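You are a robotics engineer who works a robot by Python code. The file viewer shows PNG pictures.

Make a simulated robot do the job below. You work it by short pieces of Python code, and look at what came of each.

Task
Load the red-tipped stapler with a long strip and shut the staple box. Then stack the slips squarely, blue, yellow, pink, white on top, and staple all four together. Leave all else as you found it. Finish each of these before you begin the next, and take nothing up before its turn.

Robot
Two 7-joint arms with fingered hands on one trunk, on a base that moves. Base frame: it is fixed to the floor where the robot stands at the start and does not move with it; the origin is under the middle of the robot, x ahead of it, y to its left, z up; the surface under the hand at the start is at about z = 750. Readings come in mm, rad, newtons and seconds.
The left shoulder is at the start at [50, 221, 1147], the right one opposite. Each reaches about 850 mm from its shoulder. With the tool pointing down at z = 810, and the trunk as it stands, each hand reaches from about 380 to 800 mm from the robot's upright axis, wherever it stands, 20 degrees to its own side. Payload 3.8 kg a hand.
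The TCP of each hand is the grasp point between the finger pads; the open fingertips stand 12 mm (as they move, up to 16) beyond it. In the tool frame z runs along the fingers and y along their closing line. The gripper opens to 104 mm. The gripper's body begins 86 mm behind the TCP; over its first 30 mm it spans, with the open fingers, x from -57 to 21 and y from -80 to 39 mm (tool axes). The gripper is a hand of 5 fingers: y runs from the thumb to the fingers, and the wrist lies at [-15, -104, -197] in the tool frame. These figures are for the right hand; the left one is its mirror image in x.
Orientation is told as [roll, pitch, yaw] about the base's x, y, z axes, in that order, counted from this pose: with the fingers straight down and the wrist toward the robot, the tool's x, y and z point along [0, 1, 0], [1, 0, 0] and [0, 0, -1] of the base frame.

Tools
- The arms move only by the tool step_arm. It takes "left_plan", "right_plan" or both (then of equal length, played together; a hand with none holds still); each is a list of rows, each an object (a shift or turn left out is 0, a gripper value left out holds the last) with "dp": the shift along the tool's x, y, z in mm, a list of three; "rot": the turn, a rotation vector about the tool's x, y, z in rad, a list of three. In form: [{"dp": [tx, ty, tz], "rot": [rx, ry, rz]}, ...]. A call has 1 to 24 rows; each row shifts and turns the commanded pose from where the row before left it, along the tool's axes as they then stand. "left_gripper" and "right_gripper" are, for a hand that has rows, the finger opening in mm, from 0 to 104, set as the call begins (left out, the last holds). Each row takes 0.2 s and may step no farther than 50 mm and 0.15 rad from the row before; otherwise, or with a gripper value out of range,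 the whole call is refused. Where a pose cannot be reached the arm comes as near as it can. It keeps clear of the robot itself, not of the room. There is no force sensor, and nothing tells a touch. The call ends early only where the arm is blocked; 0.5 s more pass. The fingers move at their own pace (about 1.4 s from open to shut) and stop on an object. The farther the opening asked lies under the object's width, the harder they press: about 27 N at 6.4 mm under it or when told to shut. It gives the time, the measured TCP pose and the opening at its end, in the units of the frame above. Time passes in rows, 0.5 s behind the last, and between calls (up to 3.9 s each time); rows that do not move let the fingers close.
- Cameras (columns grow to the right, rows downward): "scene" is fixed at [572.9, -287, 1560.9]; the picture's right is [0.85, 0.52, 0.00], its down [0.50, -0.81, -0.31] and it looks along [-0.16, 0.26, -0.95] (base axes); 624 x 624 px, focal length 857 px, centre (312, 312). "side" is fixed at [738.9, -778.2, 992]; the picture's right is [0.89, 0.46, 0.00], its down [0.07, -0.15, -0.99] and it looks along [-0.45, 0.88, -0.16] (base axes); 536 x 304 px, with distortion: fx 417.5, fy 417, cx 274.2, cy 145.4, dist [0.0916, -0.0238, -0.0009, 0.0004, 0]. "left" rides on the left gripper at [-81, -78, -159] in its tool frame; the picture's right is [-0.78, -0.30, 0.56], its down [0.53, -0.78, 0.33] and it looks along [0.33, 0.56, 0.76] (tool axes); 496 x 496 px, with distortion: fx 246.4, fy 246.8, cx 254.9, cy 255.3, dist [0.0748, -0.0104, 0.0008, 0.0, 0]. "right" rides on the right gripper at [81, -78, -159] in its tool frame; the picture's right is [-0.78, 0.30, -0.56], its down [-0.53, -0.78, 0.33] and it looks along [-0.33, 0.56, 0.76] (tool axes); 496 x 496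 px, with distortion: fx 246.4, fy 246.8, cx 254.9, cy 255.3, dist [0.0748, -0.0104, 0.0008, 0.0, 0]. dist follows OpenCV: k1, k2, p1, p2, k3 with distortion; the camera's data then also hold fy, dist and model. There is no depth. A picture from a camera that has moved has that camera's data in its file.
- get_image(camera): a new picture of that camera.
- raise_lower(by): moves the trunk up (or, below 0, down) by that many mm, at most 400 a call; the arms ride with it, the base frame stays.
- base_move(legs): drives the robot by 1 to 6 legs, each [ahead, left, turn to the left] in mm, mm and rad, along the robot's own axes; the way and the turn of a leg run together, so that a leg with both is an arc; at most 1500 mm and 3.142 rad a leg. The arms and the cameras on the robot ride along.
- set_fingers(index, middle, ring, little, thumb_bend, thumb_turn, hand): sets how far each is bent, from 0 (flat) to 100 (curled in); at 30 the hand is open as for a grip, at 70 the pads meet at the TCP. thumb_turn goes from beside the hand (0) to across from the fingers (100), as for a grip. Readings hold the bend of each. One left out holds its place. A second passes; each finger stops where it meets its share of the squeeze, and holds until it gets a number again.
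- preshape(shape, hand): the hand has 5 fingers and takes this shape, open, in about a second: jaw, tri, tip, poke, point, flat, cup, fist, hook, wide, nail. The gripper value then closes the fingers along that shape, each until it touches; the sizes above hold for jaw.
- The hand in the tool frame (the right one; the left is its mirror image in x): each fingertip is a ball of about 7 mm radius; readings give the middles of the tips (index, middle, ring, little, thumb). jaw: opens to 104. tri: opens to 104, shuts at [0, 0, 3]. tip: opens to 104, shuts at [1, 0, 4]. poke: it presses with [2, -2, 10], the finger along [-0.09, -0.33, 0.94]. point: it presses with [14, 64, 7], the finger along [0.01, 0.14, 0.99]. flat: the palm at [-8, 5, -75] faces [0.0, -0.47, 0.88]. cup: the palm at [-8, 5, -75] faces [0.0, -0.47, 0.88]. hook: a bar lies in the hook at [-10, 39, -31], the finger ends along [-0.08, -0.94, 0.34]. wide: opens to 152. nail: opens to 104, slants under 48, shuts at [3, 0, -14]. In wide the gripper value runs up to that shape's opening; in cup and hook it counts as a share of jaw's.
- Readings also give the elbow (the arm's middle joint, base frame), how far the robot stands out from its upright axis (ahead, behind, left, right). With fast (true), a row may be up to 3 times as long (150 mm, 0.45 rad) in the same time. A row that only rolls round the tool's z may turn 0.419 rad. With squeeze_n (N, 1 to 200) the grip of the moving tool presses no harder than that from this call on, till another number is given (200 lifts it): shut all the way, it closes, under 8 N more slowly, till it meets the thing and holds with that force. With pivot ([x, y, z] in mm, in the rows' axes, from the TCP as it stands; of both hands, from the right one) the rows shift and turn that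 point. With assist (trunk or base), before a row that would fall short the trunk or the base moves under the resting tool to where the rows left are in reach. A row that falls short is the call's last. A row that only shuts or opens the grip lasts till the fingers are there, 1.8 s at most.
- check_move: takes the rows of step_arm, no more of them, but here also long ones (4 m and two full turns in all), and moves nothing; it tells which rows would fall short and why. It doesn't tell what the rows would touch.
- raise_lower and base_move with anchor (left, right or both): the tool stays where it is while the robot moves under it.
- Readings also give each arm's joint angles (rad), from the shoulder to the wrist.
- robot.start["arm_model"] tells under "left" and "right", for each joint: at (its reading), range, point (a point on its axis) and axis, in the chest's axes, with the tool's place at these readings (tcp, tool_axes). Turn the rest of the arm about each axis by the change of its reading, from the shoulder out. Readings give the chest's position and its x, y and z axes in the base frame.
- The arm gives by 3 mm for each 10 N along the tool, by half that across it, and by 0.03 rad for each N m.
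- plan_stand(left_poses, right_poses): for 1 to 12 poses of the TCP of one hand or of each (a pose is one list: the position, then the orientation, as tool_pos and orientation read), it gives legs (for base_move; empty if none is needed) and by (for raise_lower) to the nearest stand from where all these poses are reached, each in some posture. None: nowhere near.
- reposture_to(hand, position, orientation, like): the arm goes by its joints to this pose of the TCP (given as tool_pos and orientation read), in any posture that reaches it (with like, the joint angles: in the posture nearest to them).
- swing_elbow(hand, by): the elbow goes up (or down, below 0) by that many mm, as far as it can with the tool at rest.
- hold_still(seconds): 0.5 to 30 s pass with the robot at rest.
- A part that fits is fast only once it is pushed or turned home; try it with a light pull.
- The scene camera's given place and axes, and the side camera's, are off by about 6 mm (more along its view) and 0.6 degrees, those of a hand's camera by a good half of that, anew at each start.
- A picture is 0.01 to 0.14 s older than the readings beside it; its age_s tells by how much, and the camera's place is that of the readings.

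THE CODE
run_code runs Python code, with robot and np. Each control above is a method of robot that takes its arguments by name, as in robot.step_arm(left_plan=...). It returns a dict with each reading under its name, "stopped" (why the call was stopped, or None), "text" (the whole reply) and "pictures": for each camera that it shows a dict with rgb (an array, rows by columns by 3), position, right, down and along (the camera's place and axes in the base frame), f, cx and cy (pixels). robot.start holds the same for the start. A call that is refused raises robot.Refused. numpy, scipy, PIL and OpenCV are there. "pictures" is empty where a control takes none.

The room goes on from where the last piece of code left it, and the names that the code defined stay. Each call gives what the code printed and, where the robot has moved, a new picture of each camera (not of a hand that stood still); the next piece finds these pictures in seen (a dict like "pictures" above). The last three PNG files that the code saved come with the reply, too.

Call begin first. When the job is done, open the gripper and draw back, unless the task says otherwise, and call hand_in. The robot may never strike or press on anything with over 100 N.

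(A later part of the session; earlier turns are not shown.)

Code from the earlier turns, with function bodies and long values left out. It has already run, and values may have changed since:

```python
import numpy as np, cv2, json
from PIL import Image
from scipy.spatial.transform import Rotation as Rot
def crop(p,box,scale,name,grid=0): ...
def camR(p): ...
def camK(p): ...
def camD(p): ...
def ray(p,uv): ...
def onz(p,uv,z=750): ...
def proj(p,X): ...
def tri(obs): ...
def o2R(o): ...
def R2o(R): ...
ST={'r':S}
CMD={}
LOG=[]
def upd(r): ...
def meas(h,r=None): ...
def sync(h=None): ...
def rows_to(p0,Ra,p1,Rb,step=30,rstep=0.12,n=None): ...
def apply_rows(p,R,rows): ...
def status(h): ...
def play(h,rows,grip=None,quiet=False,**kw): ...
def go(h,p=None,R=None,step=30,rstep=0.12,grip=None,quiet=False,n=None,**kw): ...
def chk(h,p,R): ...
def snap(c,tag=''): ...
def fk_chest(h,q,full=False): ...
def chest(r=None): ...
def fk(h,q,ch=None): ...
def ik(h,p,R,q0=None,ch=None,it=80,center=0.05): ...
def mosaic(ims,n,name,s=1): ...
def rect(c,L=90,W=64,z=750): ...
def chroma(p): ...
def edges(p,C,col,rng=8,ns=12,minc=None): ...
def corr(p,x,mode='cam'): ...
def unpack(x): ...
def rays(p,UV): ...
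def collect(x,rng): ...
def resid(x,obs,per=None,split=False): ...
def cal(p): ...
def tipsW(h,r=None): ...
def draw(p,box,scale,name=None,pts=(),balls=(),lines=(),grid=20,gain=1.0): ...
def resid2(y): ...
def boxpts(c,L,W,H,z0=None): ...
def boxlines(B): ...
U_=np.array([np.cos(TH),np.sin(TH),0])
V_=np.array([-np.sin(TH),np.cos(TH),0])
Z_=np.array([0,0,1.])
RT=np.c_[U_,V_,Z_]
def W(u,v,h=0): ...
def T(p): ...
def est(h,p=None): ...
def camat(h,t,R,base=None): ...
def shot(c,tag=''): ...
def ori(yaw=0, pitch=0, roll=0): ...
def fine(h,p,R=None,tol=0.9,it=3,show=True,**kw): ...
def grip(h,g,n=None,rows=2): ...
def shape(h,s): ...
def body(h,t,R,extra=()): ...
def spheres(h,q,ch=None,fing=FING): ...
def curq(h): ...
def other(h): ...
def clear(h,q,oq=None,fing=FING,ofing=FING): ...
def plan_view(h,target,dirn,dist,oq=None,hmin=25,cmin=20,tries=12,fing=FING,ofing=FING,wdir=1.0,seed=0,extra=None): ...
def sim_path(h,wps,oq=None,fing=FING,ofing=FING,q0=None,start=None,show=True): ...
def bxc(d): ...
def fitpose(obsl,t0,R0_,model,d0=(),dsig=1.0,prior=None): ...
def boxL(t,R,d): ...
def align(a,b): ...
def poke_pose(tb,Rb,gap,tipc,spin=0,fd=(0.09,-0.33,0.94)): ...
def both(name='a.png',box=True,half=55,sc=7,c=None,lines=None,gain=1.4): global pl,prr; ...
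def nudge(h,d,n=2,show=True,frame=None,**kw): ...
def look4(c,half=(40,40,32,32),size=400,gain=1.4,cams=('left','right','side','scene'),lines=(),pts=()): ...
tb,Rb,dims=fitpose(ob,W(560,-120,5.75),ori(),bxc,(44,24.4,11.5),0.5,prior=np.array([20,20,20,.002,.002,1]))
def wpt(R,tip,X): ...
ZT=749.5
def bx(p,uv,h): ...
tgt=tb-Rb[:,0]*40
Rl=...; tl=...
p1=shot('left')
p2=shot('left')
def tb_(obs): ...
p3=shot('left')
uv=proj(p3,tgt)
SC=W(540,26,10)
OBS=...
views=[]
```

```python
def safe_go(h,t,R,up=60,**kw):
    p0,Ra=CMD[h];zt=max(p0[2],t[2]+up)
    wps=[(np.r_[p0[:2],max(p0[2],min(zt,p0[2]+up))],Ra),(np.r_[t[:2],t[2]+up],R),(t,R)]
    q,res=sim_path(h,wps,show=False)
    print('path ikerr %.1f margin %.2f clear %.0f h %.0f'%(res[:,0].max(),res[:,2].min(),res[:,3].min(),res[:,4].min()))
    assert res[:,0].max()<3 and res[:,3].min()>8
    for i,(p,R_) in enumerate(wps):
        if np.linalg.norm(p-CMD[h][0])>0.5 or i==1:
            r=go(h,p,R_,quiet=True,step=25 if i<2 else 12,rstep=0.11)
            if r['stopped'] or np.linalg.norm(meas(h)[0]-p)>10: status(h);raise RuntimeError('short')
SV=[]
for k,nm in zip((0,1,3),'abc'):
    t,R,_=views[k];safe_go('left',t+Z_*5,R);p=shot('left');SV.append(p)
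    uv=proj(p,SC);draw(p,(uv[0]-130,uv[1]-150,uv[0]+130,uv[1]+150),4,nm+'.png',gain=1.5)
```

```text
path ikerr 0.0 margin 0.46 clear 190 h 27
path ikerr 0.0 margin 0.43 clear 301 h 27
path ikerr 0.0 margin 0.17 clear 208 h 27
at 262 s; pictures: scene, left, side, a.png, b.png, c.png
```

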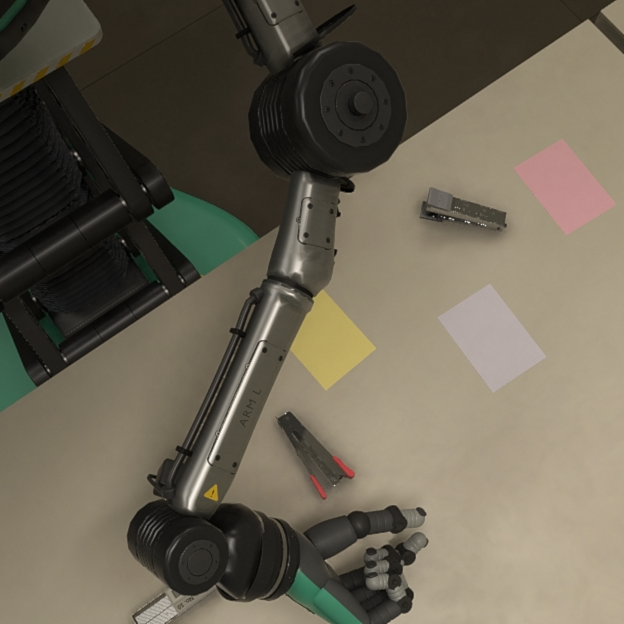

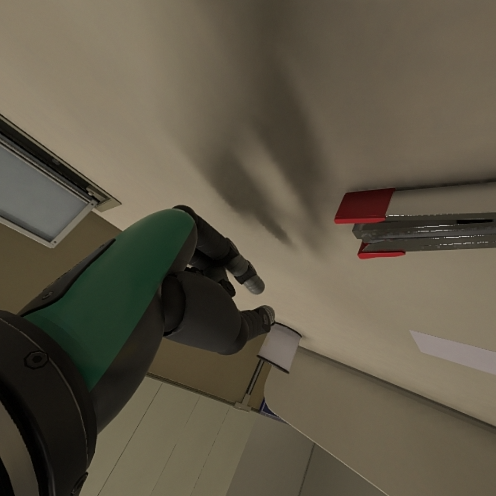

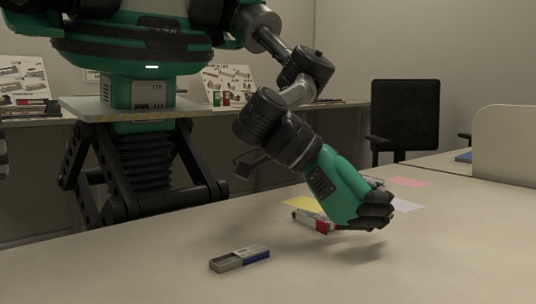

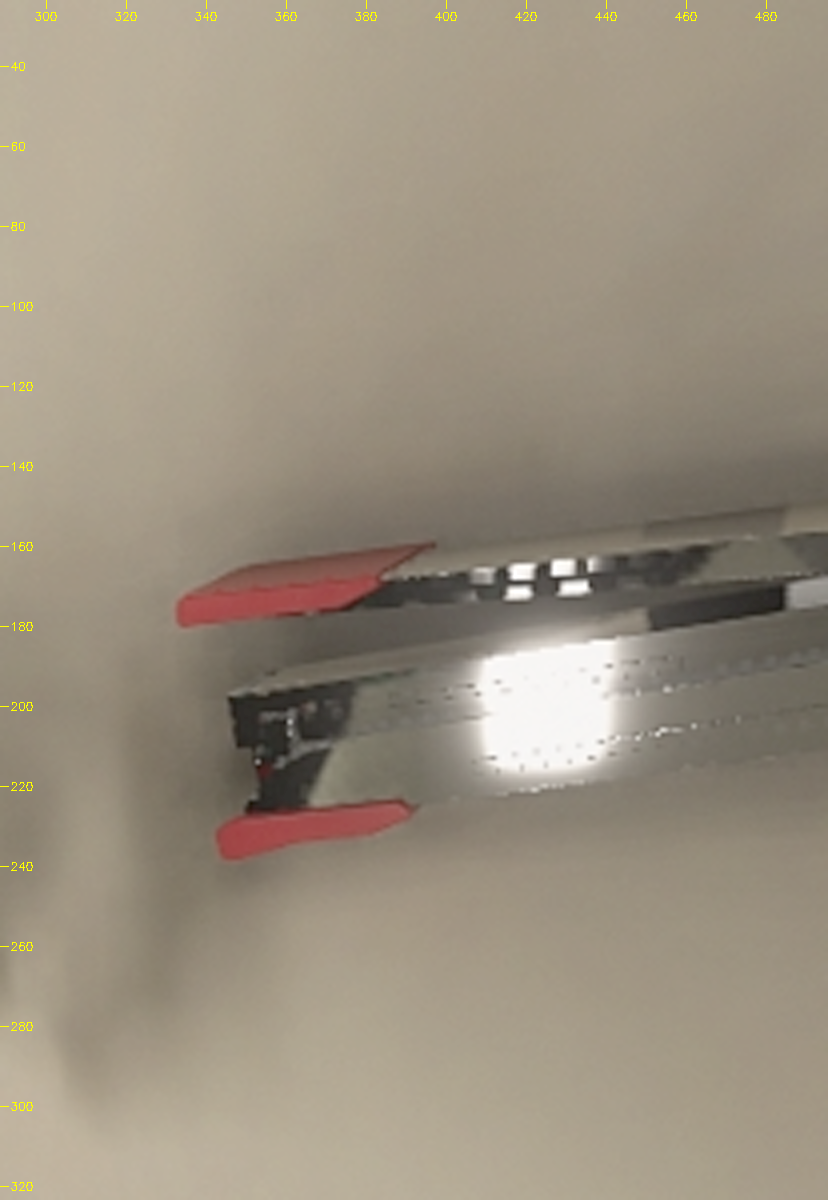

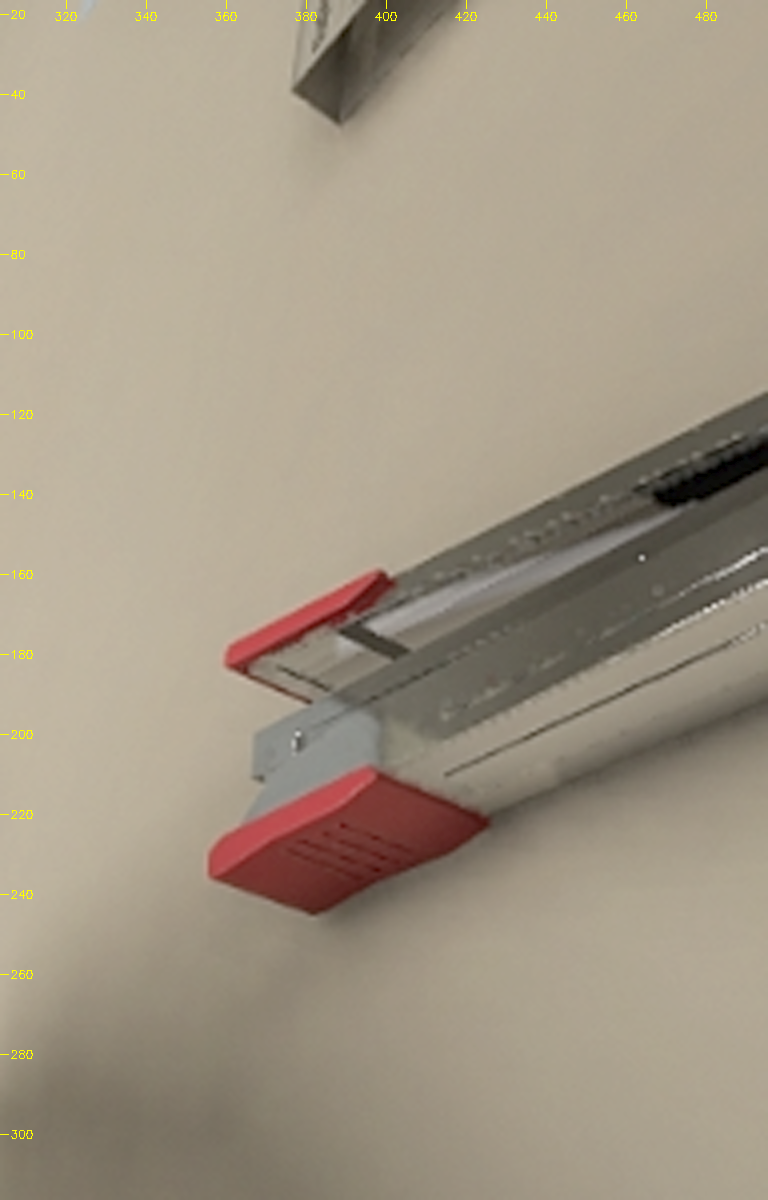

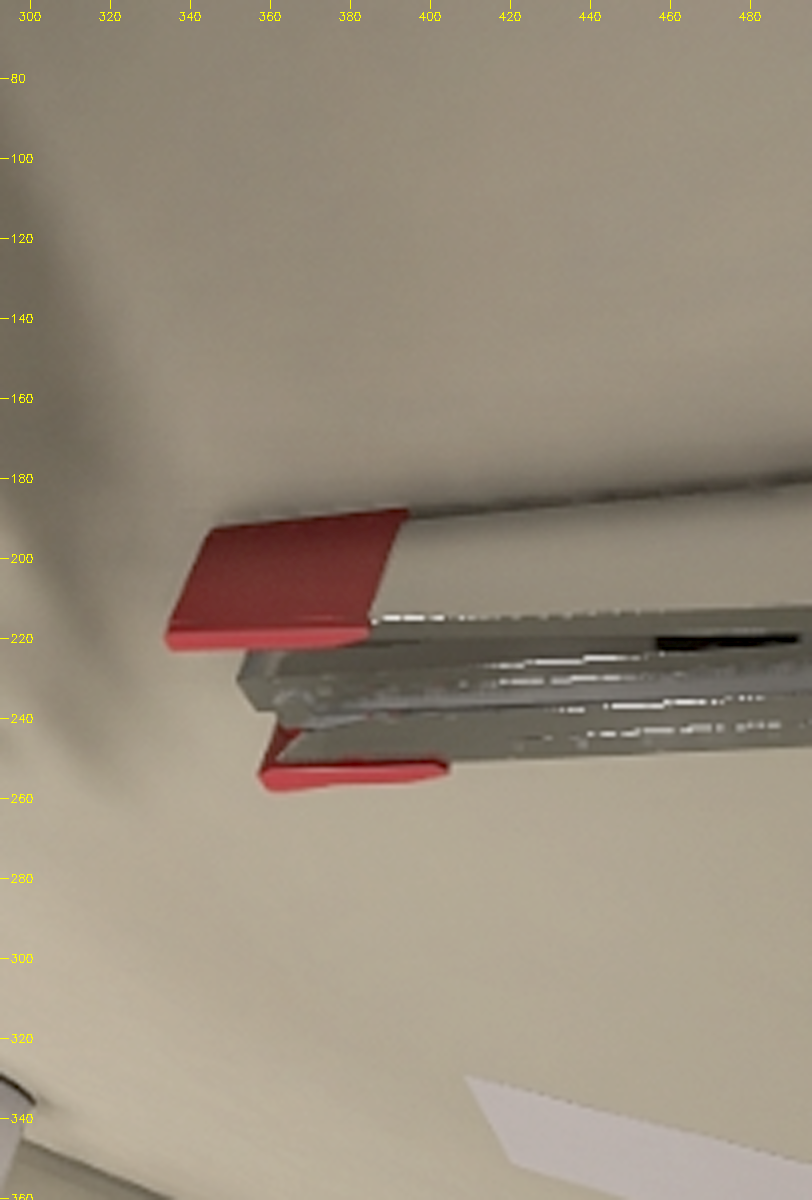

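```python
def ortho(p,O,ex,ey,xr,yr,s=8,gain=1.4,tick=10,name=None,lines=()):
    xs=np.arange(xr[0],xr[1],1/s);ys=np.arange(yr[1],yr[0],-1/s)
    G=O+xs[None,:,None]*ex+ys[:,None,None]*ey
    c=(G.reshape(-1,3)-p['position'])@camR(p);n=c[:,:2]/c[:,2:];k=camD(p);r2=(n**2).sum(1,keepdims=True)
    d=n*(1+k[0]*r2+k[1]*r2**2)+np.c_[2*k[2]*n[:,0]*n[:,1]+k[3]*(r2[:,0]+2*n[:,0]**2),k[2]*(r2[:,0]+2*n[:,1]**2)+2*k[3]*n[:,0]*n[:,1]]
    uv=(d*[p['f'],p.get('fy',p['f'])]+[p['cx'],p['cy']]).reshape(len(ys),len(xs),2).astype(np.float32)
    im=cv2.remap(np.ascontiguousarray(p['rgb']),uv[...,0],uv[...,1],cv2.INTER_CUBIC)
    im=(255*(im/255.)**(1/gain)).astype(np.uint8)
    for x_ in range(int(np.ceil(xr[0]/tick))*tick,int(xr[1]),tick):
        X=int((x_-xr[0])*s);cv2.putText(im,str(x_),(X-10,12),0,0.38,(255,255,0),1)
        for y_ in range(int(np.ceil(yr[0]/tick))*tick,int(yr[1]),tick):
            Y=int((yr[1]-y_)*s);cv2.drawMarker(im,(X,Y),(0,255,255),cv2.MARKER_CROSS,4,1);cv2.putText(im,str(y_),(2,Y+4),0,0.38,(255,255,0),1)
    for Ln in lines: cv2.polylines(im,[np.array([[(a-xr[0])*s,(yr[1]-b)*s] for a,b in Ln]).round().astype(np.int32)],False,(0,255,0),1)
    if name: Image.fromarray(im).save(name)
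    return im
def tt(obs):
    X,e=tri(obs);return T(X).round(1),e
print('base pad front top outer',tt([(SV[0],(333,173.5)),(SV[1],(360.5,179.5)),(SV[2],(334.3,217))]))
print('base pad rear top outer',tt([(SV[0],(383.5,167.5)),(SV[1],(399,159)),(SV[2],(384.5,216))]))
print('base pad rear bottom outer',tt([(SV[0],(397.5,159.5)),(SV[2],(394.5,188))]))
print('top pad front top outer',tt([(SV[0],(344,238)),(SV[1],(356,235.5)),(SV[2],(360,258.5))]))
print('mag front top',tt([(SV[0],(345.8,197)),(SV[1],(367,200)),(SV[2],(351.7,230.5))]))
sc=shot('scene')
ims=[ortho(p,W(0,0,18),U_,V_,(480,600),(-5,65),s=7) for p in (SV[0],cal(LOG[5]),sc,SV[1])]
mosaic(ims,2,'a.png')
```

```text
base pad front top outer (array([574.7,  17. ,  17.7]), [0.5, 0.4, 0.6])
base pad rear top outer (array([550.9,  18.8,  17.8]), [0.5, 0.3, 0.4])
base pad rear bottom outer (array([551.5,  19.6,  -0.2]), [0.2, 0.2])
top pad front top outer (array([573.7,  52.5,  18.9]), [0.5, 0.4, 0.2])
mag front top (array([571.3,  30.7,  15.3]), [0.2, 0.1, 0.2])
at 262 s; pictures: a.png
```

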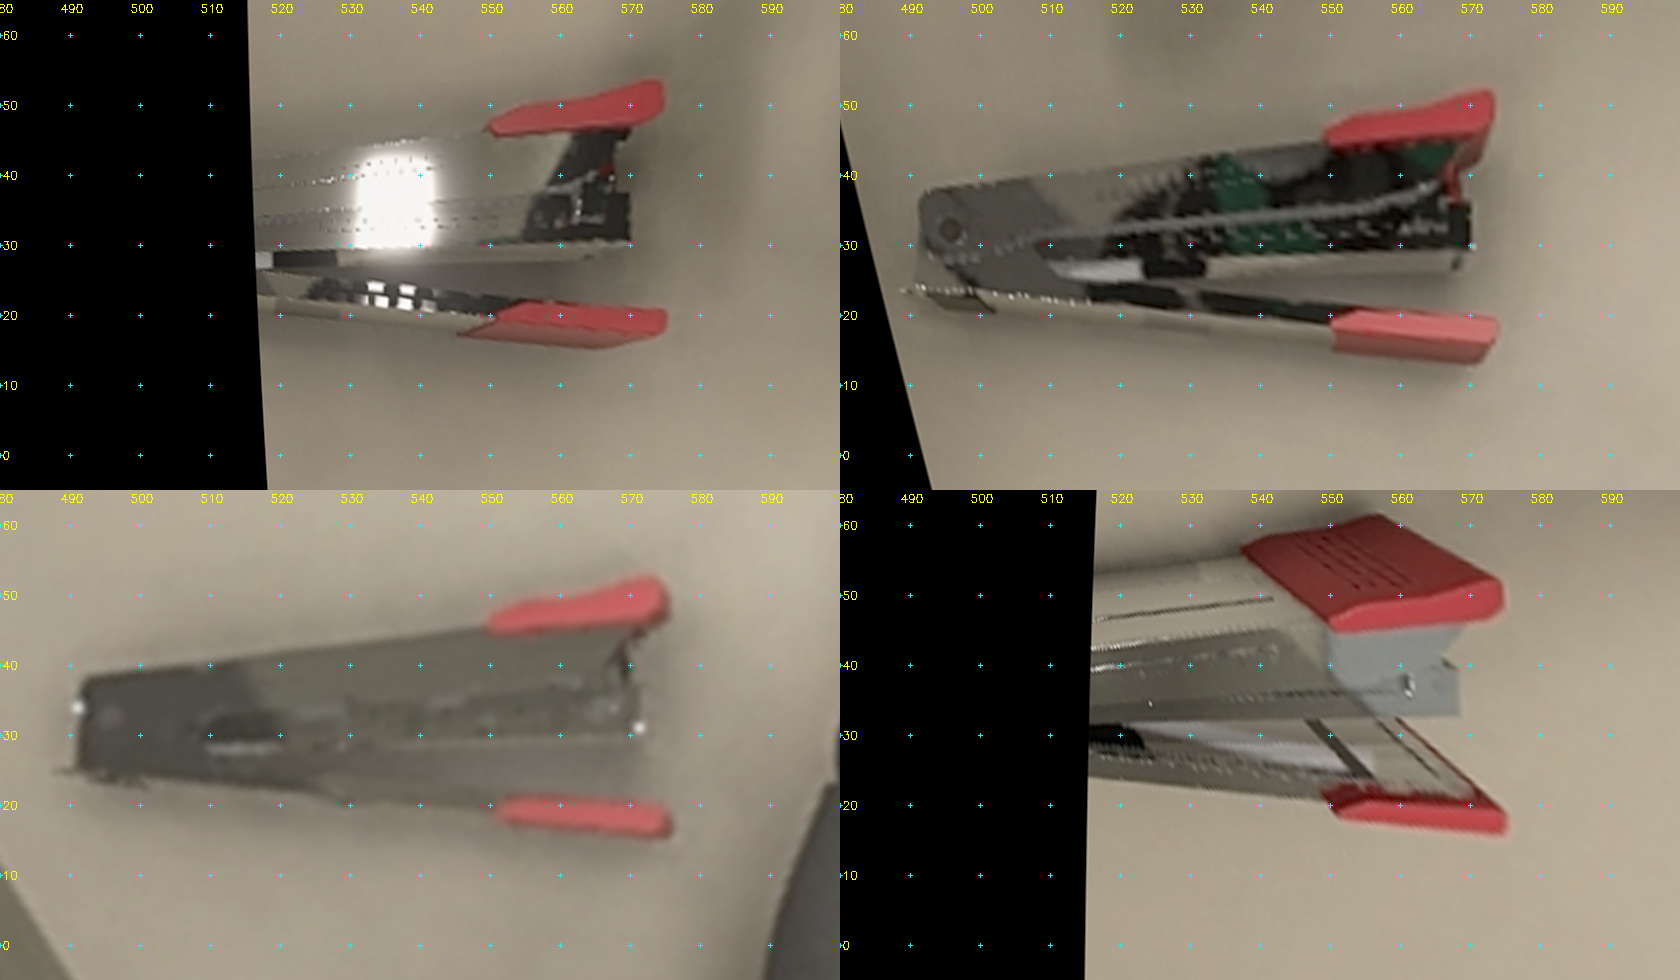

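```python
Rl=ori(-1.57);tl=W(563,33.8,38)
safe_go('left',tl+Z_*10,Rl)
grip('left',8)
tp=np.array(ST['r']['left_fingertips']);mid=(tp[0]+tp[4])/2
fine('left',W(563,33.6,31)-Rl@mid,Rl,step=6)
ims,P_=look4(W(555,33,18),half=(50,40,45),size=600,cams=('left','side','scene'));
p=P_['left'];uv=proj(p,W(555,33,18));ims[0]=draw(p,(uv[0]-50,uv[1]-50,uv[0]+50,uv[1]+50),6,balls=p['B'][[0,4]],pts=[W(563,21.2,18),W(563,46.3,18)],gain=1.4);mosaic(ims,3,'a.png')
print([T(b) for b in p['B'][[0,4]]])
```

```text
path ikerr 0.0 margin 0.18 clear 210 h 36
left gap 9.7 tips [[-1.5, 11.1, 5.1], [9.2, -3.6, -46.7], [24.6, -6.8, -55.2], [36.5, -8.0, -61.9], [-0.4, -12.1, 3.4]] bend [66.0, 93.0, 95.0, 96.0, 66.0, 100.0]
left at [564.601  34.193  35.208] err [ 0.65   1.092 -0.042] 0.004 k 3 gap 9.0 q [ 0.74  0.48 -0.65  1.52  1.26 -1.41 -1.02]
[array([563.124,  23.107,  30.069]), array([564.203,  46.303,  31.844])]
at 272 s; pictures: scene, left, side, a.png
```

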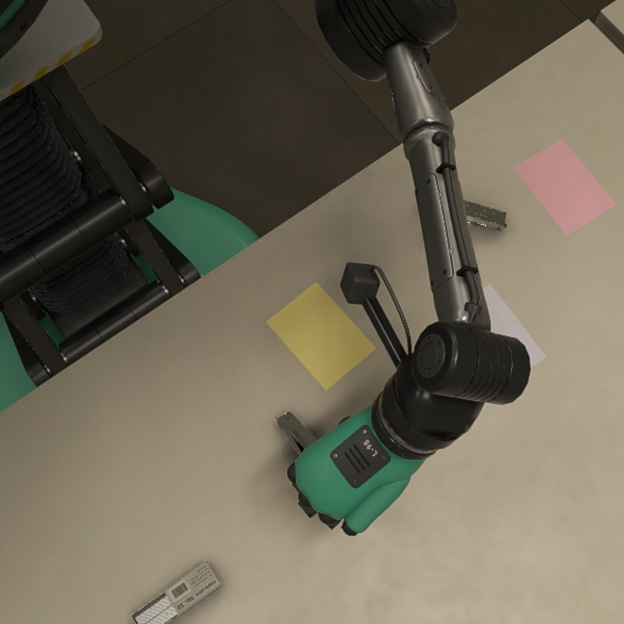

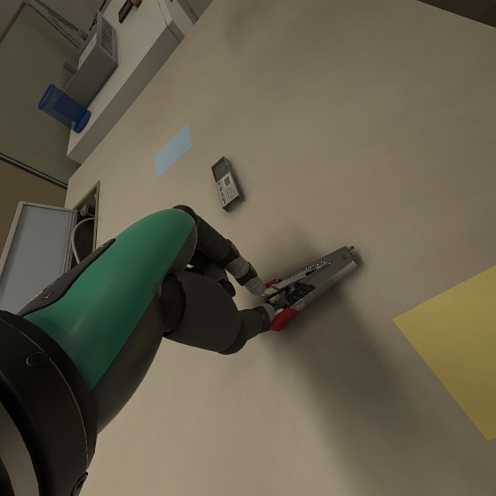

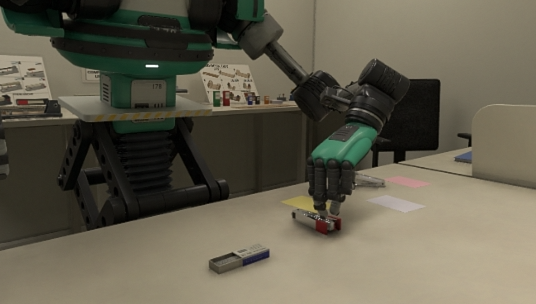

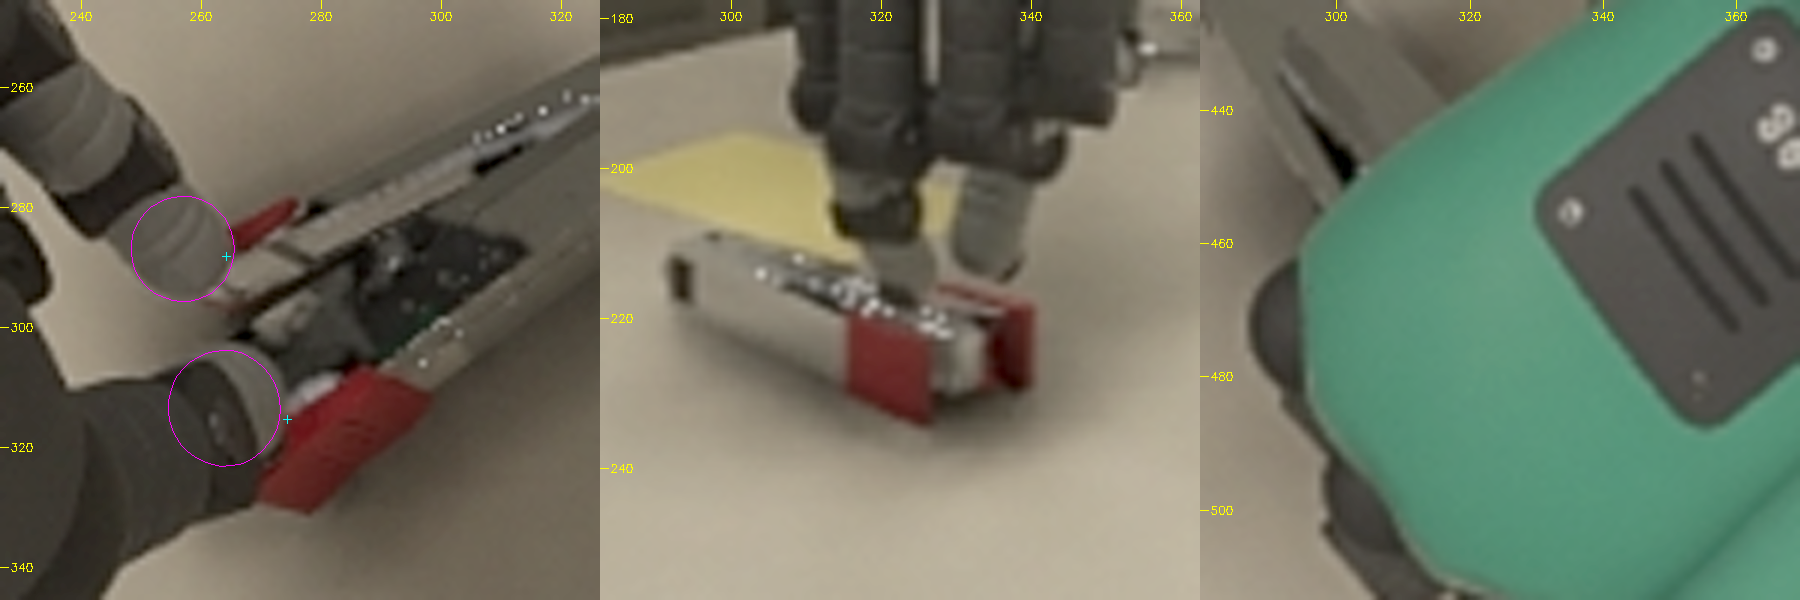

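```python
grip('left',5)
nudge('left',-Z_*9-V_*0.5,n=5)
p=shot('left');print([T(b) for b in p['B'][[0,4]]])
ims1,P_=look4(W(555,33,18),half=(55,40),size=600,cams=('left','side'))
grip('left',18,rows=3)
p=shot('left');print([T(b) for b in p['B'][[0,4]]])
ims2,P_=look4(W(555,33,18),half=(55,40),size=600,cams=('left','side'))
mosaic(ims1+ims2,2,'a.png')
```

```text
left gap 6.1 tips [[-0.8, 9.7, 4.2], [9.2, -3.6, -46.7], [24.6, -6.8, -55.2], [36.5, -8.0, -61.9], [0.5, -9.9, 3.0]] bend [69.0, 93.0, 95.0, 96.0, 68.0, 100.0]
cmd [ 0.  -0.5 -9. ] est [ 0.1 -1.4 -3.4] fk [-1.1 -1.2 -4.7] q [ 0.738  0.48  -0.656  1.517  1.258 -1.398 -1.021] chest [53.4, -75.2, 1154.3]
[array([563.983,  23.274,  27.475]), array([565.241,  42.87 ,  28.779])]
left gap 16.9 tips [[-0.2, 15.4, 3.5], [9.1, -2.6, -47.1], [24.6, -6.8, -55.2], [36.5, -8.0, -61.9], [0.2, -17.4, 2.6]] bend [63.0, 93.0, 95.0, 96.0, 63.0, 100.0]
[array([564.543,  18.159,  28.35 ]), array([564.88 ,  50.961,  29.199])]
at 276 s; pictures: scene, left, side, a.png
```

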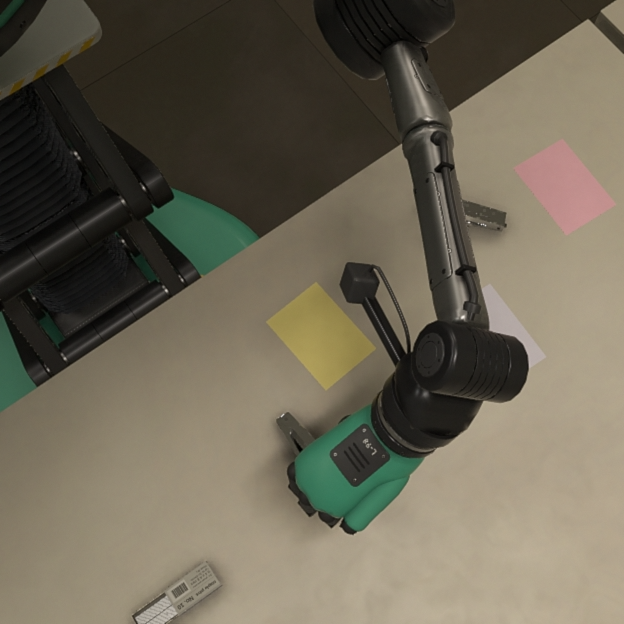

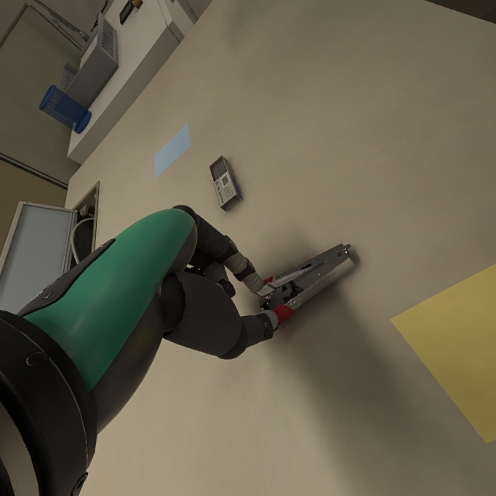

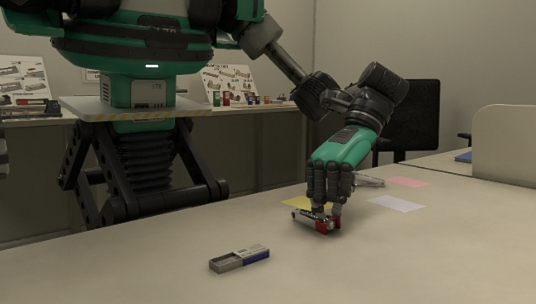

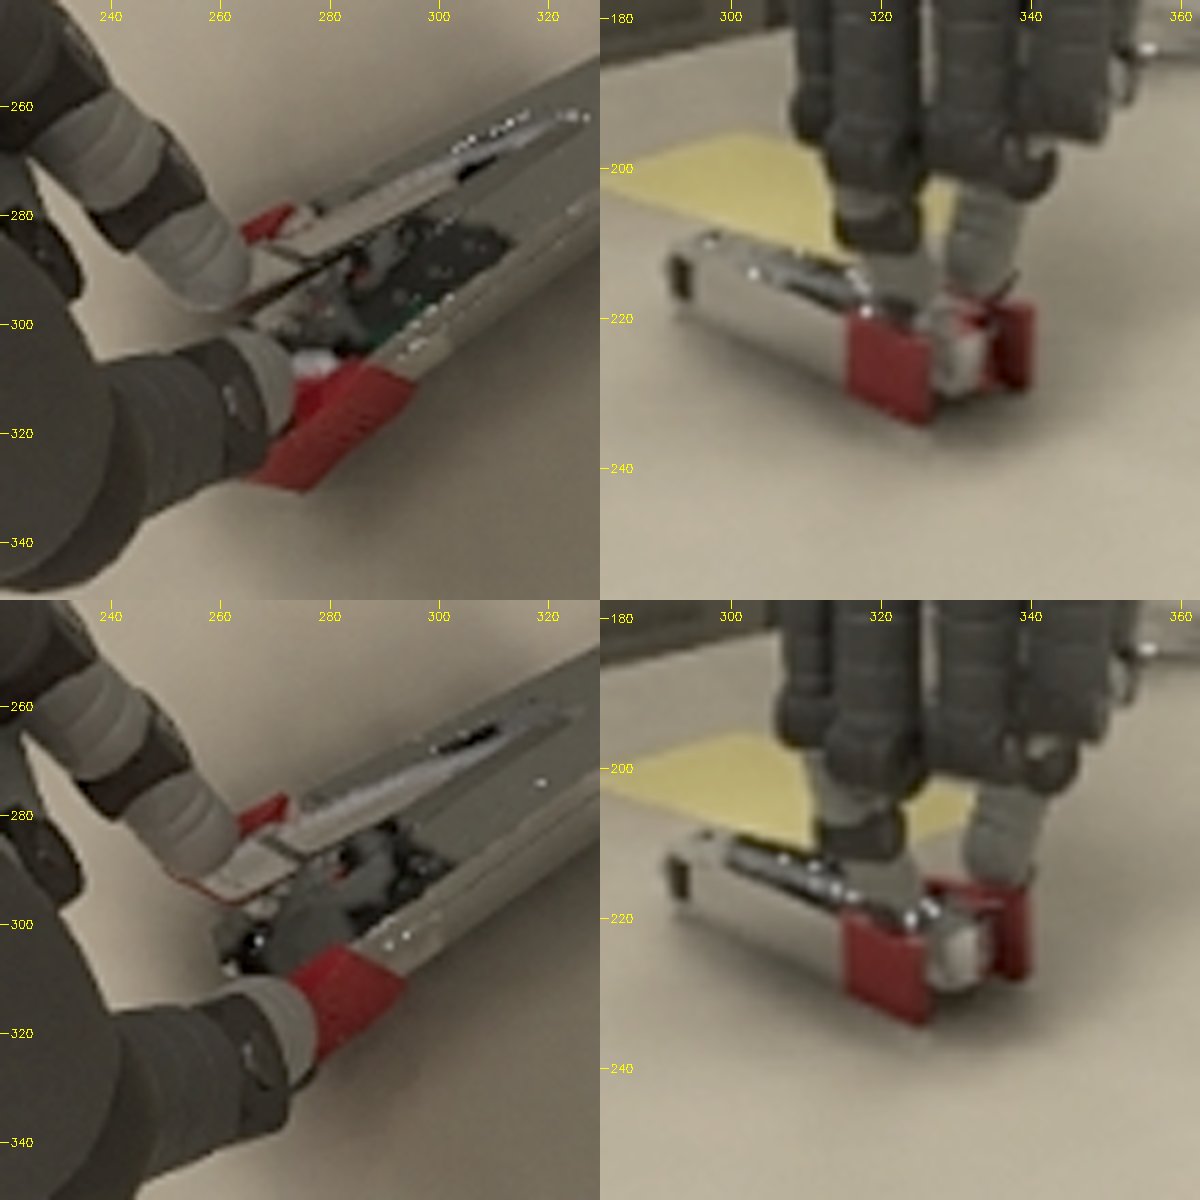

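```python
nudge('left',Z_*20,n=4)
grip('left',2)
p=shot('left');print([T(b) for b in p['B'][[0,4]]])
sd=shot('side');uv=proj(sd,W(560,33,30));a=draw(sd,(uv[0]-35,uv[1]-35,uv[0]+35,uv[1]+35),10,balls=p['B'][[0,4]],gain=1.5)
go('left',W(590,90,60),ori(-0.4),quiet=True)
sc=shot('scene');p=shot('left')
b=ortho(sc,W(0,0,18),U_,V_,(480,600),(-15,65),s=7);c=ortho(p,W(0,0,18),U_,V_,(480,600),(-15,65),s=7);mosaic([b,c,a],2,'a.png')
```

```text
cmd [ 0.  0. 20.] est [-0.8  0.4 14.7] fk [ 0.5 -0.4 16.6] q [ 0.752  0.489 -0.646  1.548  1.271 -1.426 -0.993] chest [55.3, -75.7, 1155.6]
left gap 0.0 tips [[-1.9, 2.7, 4.8], [8.7, -3.0, -52.3], [25.8, -7.1, -58.6], [35.7, -8.0, -66.5], [2.9, -4.1, 2.1]] bend [70.0, 96.0, 98.0, 99.0, 71.0, 100.0]
[array([562.003,  31.421,  41.461]), array([566.786,  38.219,  44.198])]
at 281 s; pictures: scene, left, side, a.png
```

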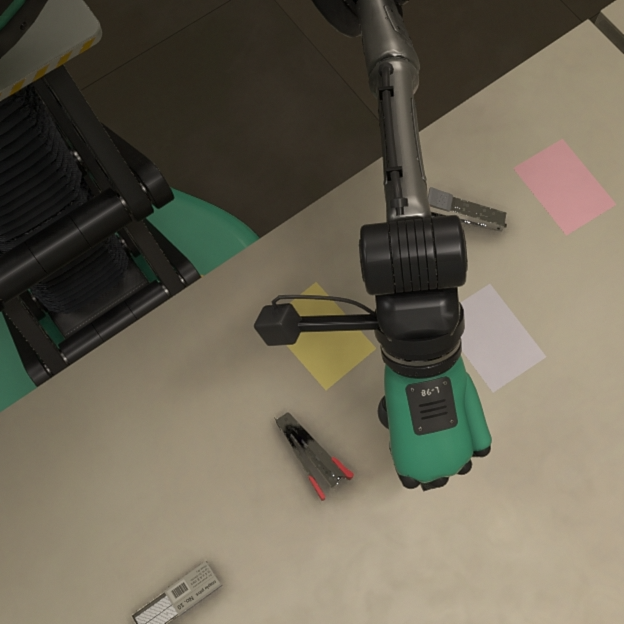

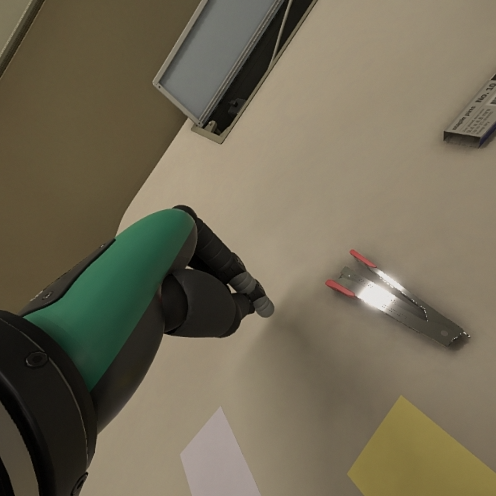

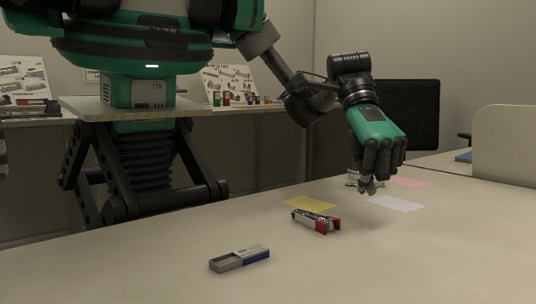

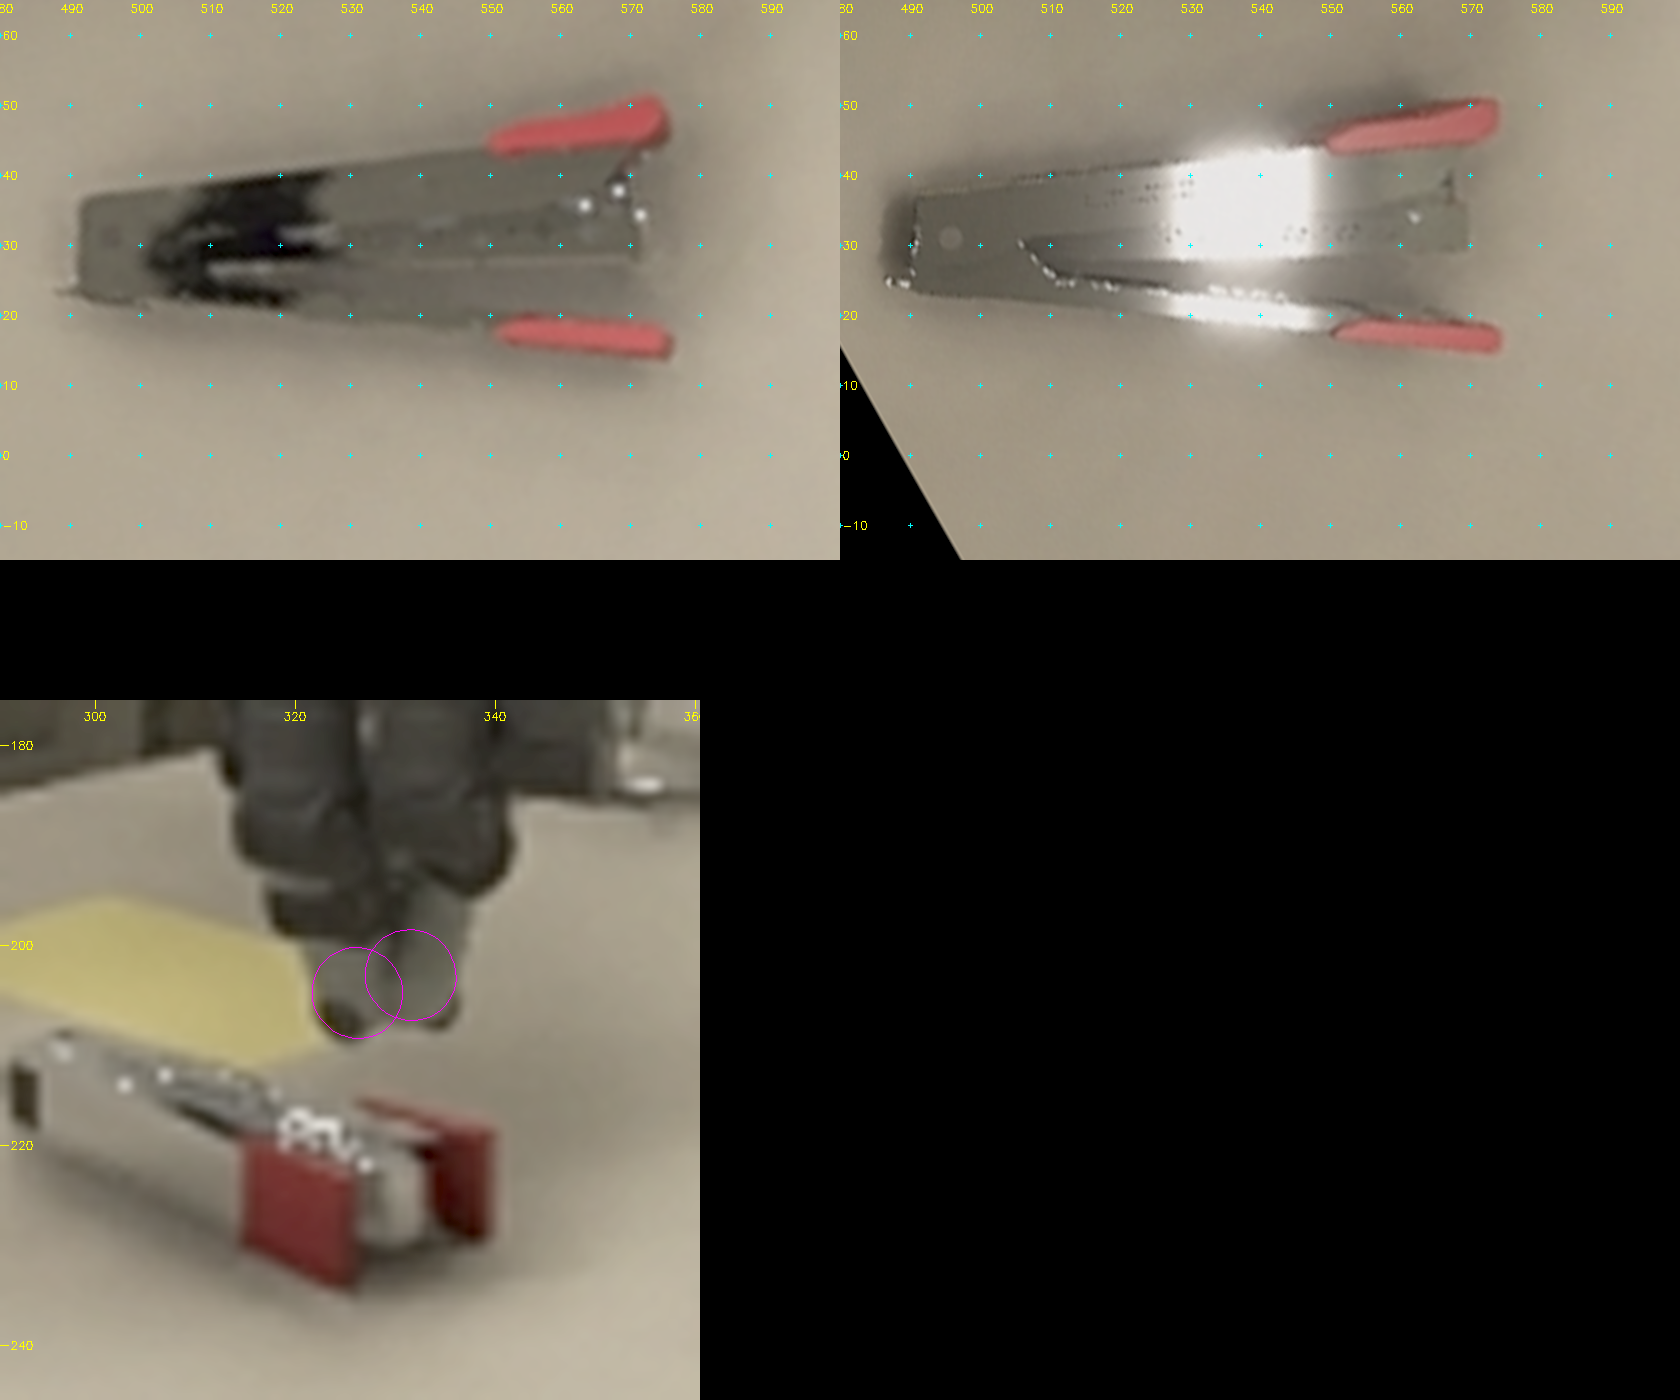

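```python
grip('left',18)
go('left',W(560,60,200),ori(-0.2),quiet=True)
sc=cal(LOG[19]);pos=W(560,0,260);d=sc['position']-pos;d/=np.linalg.norm(d)
Rl=ori(-0.3,0,-1.3);Rl=align(-Rl[:,0],d)@Rl
sim_path('left',[(pos,Rl)]);go('left',pos,Rl,quiet=True)
ims=[]
for g in(18,80):
    grip('left',g,rows=5);t,R=est('left');sc=shot('scene')
    ims.append(ortho(sc,t,R[:,1],-R[:,2],(-90,70),(-20,150),s=5,gain=1.8))
mosaic(ims,2,'a.png')
grip('left',18,rows=5);t,R=est('left');sd=shot('side');print(R.T@(sd['position']-t),R.T@(sc['position']-t))
uv=proj(sd,t-R[:,2]*40);draw(sd,(uv[0]-70,uv[1]-60,uv[0]+70,uv[1]+60),7,'b.png',gain=1.8)
```

```text
left gap 18.6 tips [[-1.1, 15.8, 3.6], [9.1, -3.8, -47.1], [25.3, -8.1, -55.5], [35.6, -8.2, -61.9], [-0.2, -17.3, 2.2]] bend [63.0, 93.0, 95.0, 96.0, 62.0, 100.0]
  leg: ikerr 0.0 0.000 margin 0.28 clear 288 h 95 [ 0.4   0.49 -0.2   1.86  1.7  -1.01  0.7 ]
left gap 18.6 tips [[-1.1, 15.8, 3.6], [9.1, -3.8, -47.1], [25.3, -8.1, -55.5], [35.6, -8.2, -61.9], [-0.2, -17.3, 2.2]] bend [63.0, 93.0, 95.0, 96.0, 62.0, 100.0]
left gap 83.1 tips [[-0.1, 47.0, 3.9], [9.1, -3.8, -47.1], [25.3, -8.1, -55.5], [35.6, -8.2, -61.9], [0.2, -47.7, 2.8]] bend [39.0, 93.0, 95.0, 96.0, 38.0, 99.0]
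left gap 17.6 tips [[0.1, 15.8, 3.8], [9.0, -3.0, -47.5], [25.5, -7.3, -55.1], [35.6, -8.2, -61.9], [0.6, -17.2, 3.0]] bend [63.0, 93.0, 95.0, 96.0, 63.0, 100.0]
[-73.899 523.329 311.5  ] [-554.557    1.266    1.792]
at 292 s; pictures: scene, left, side, a.png, b.png
```

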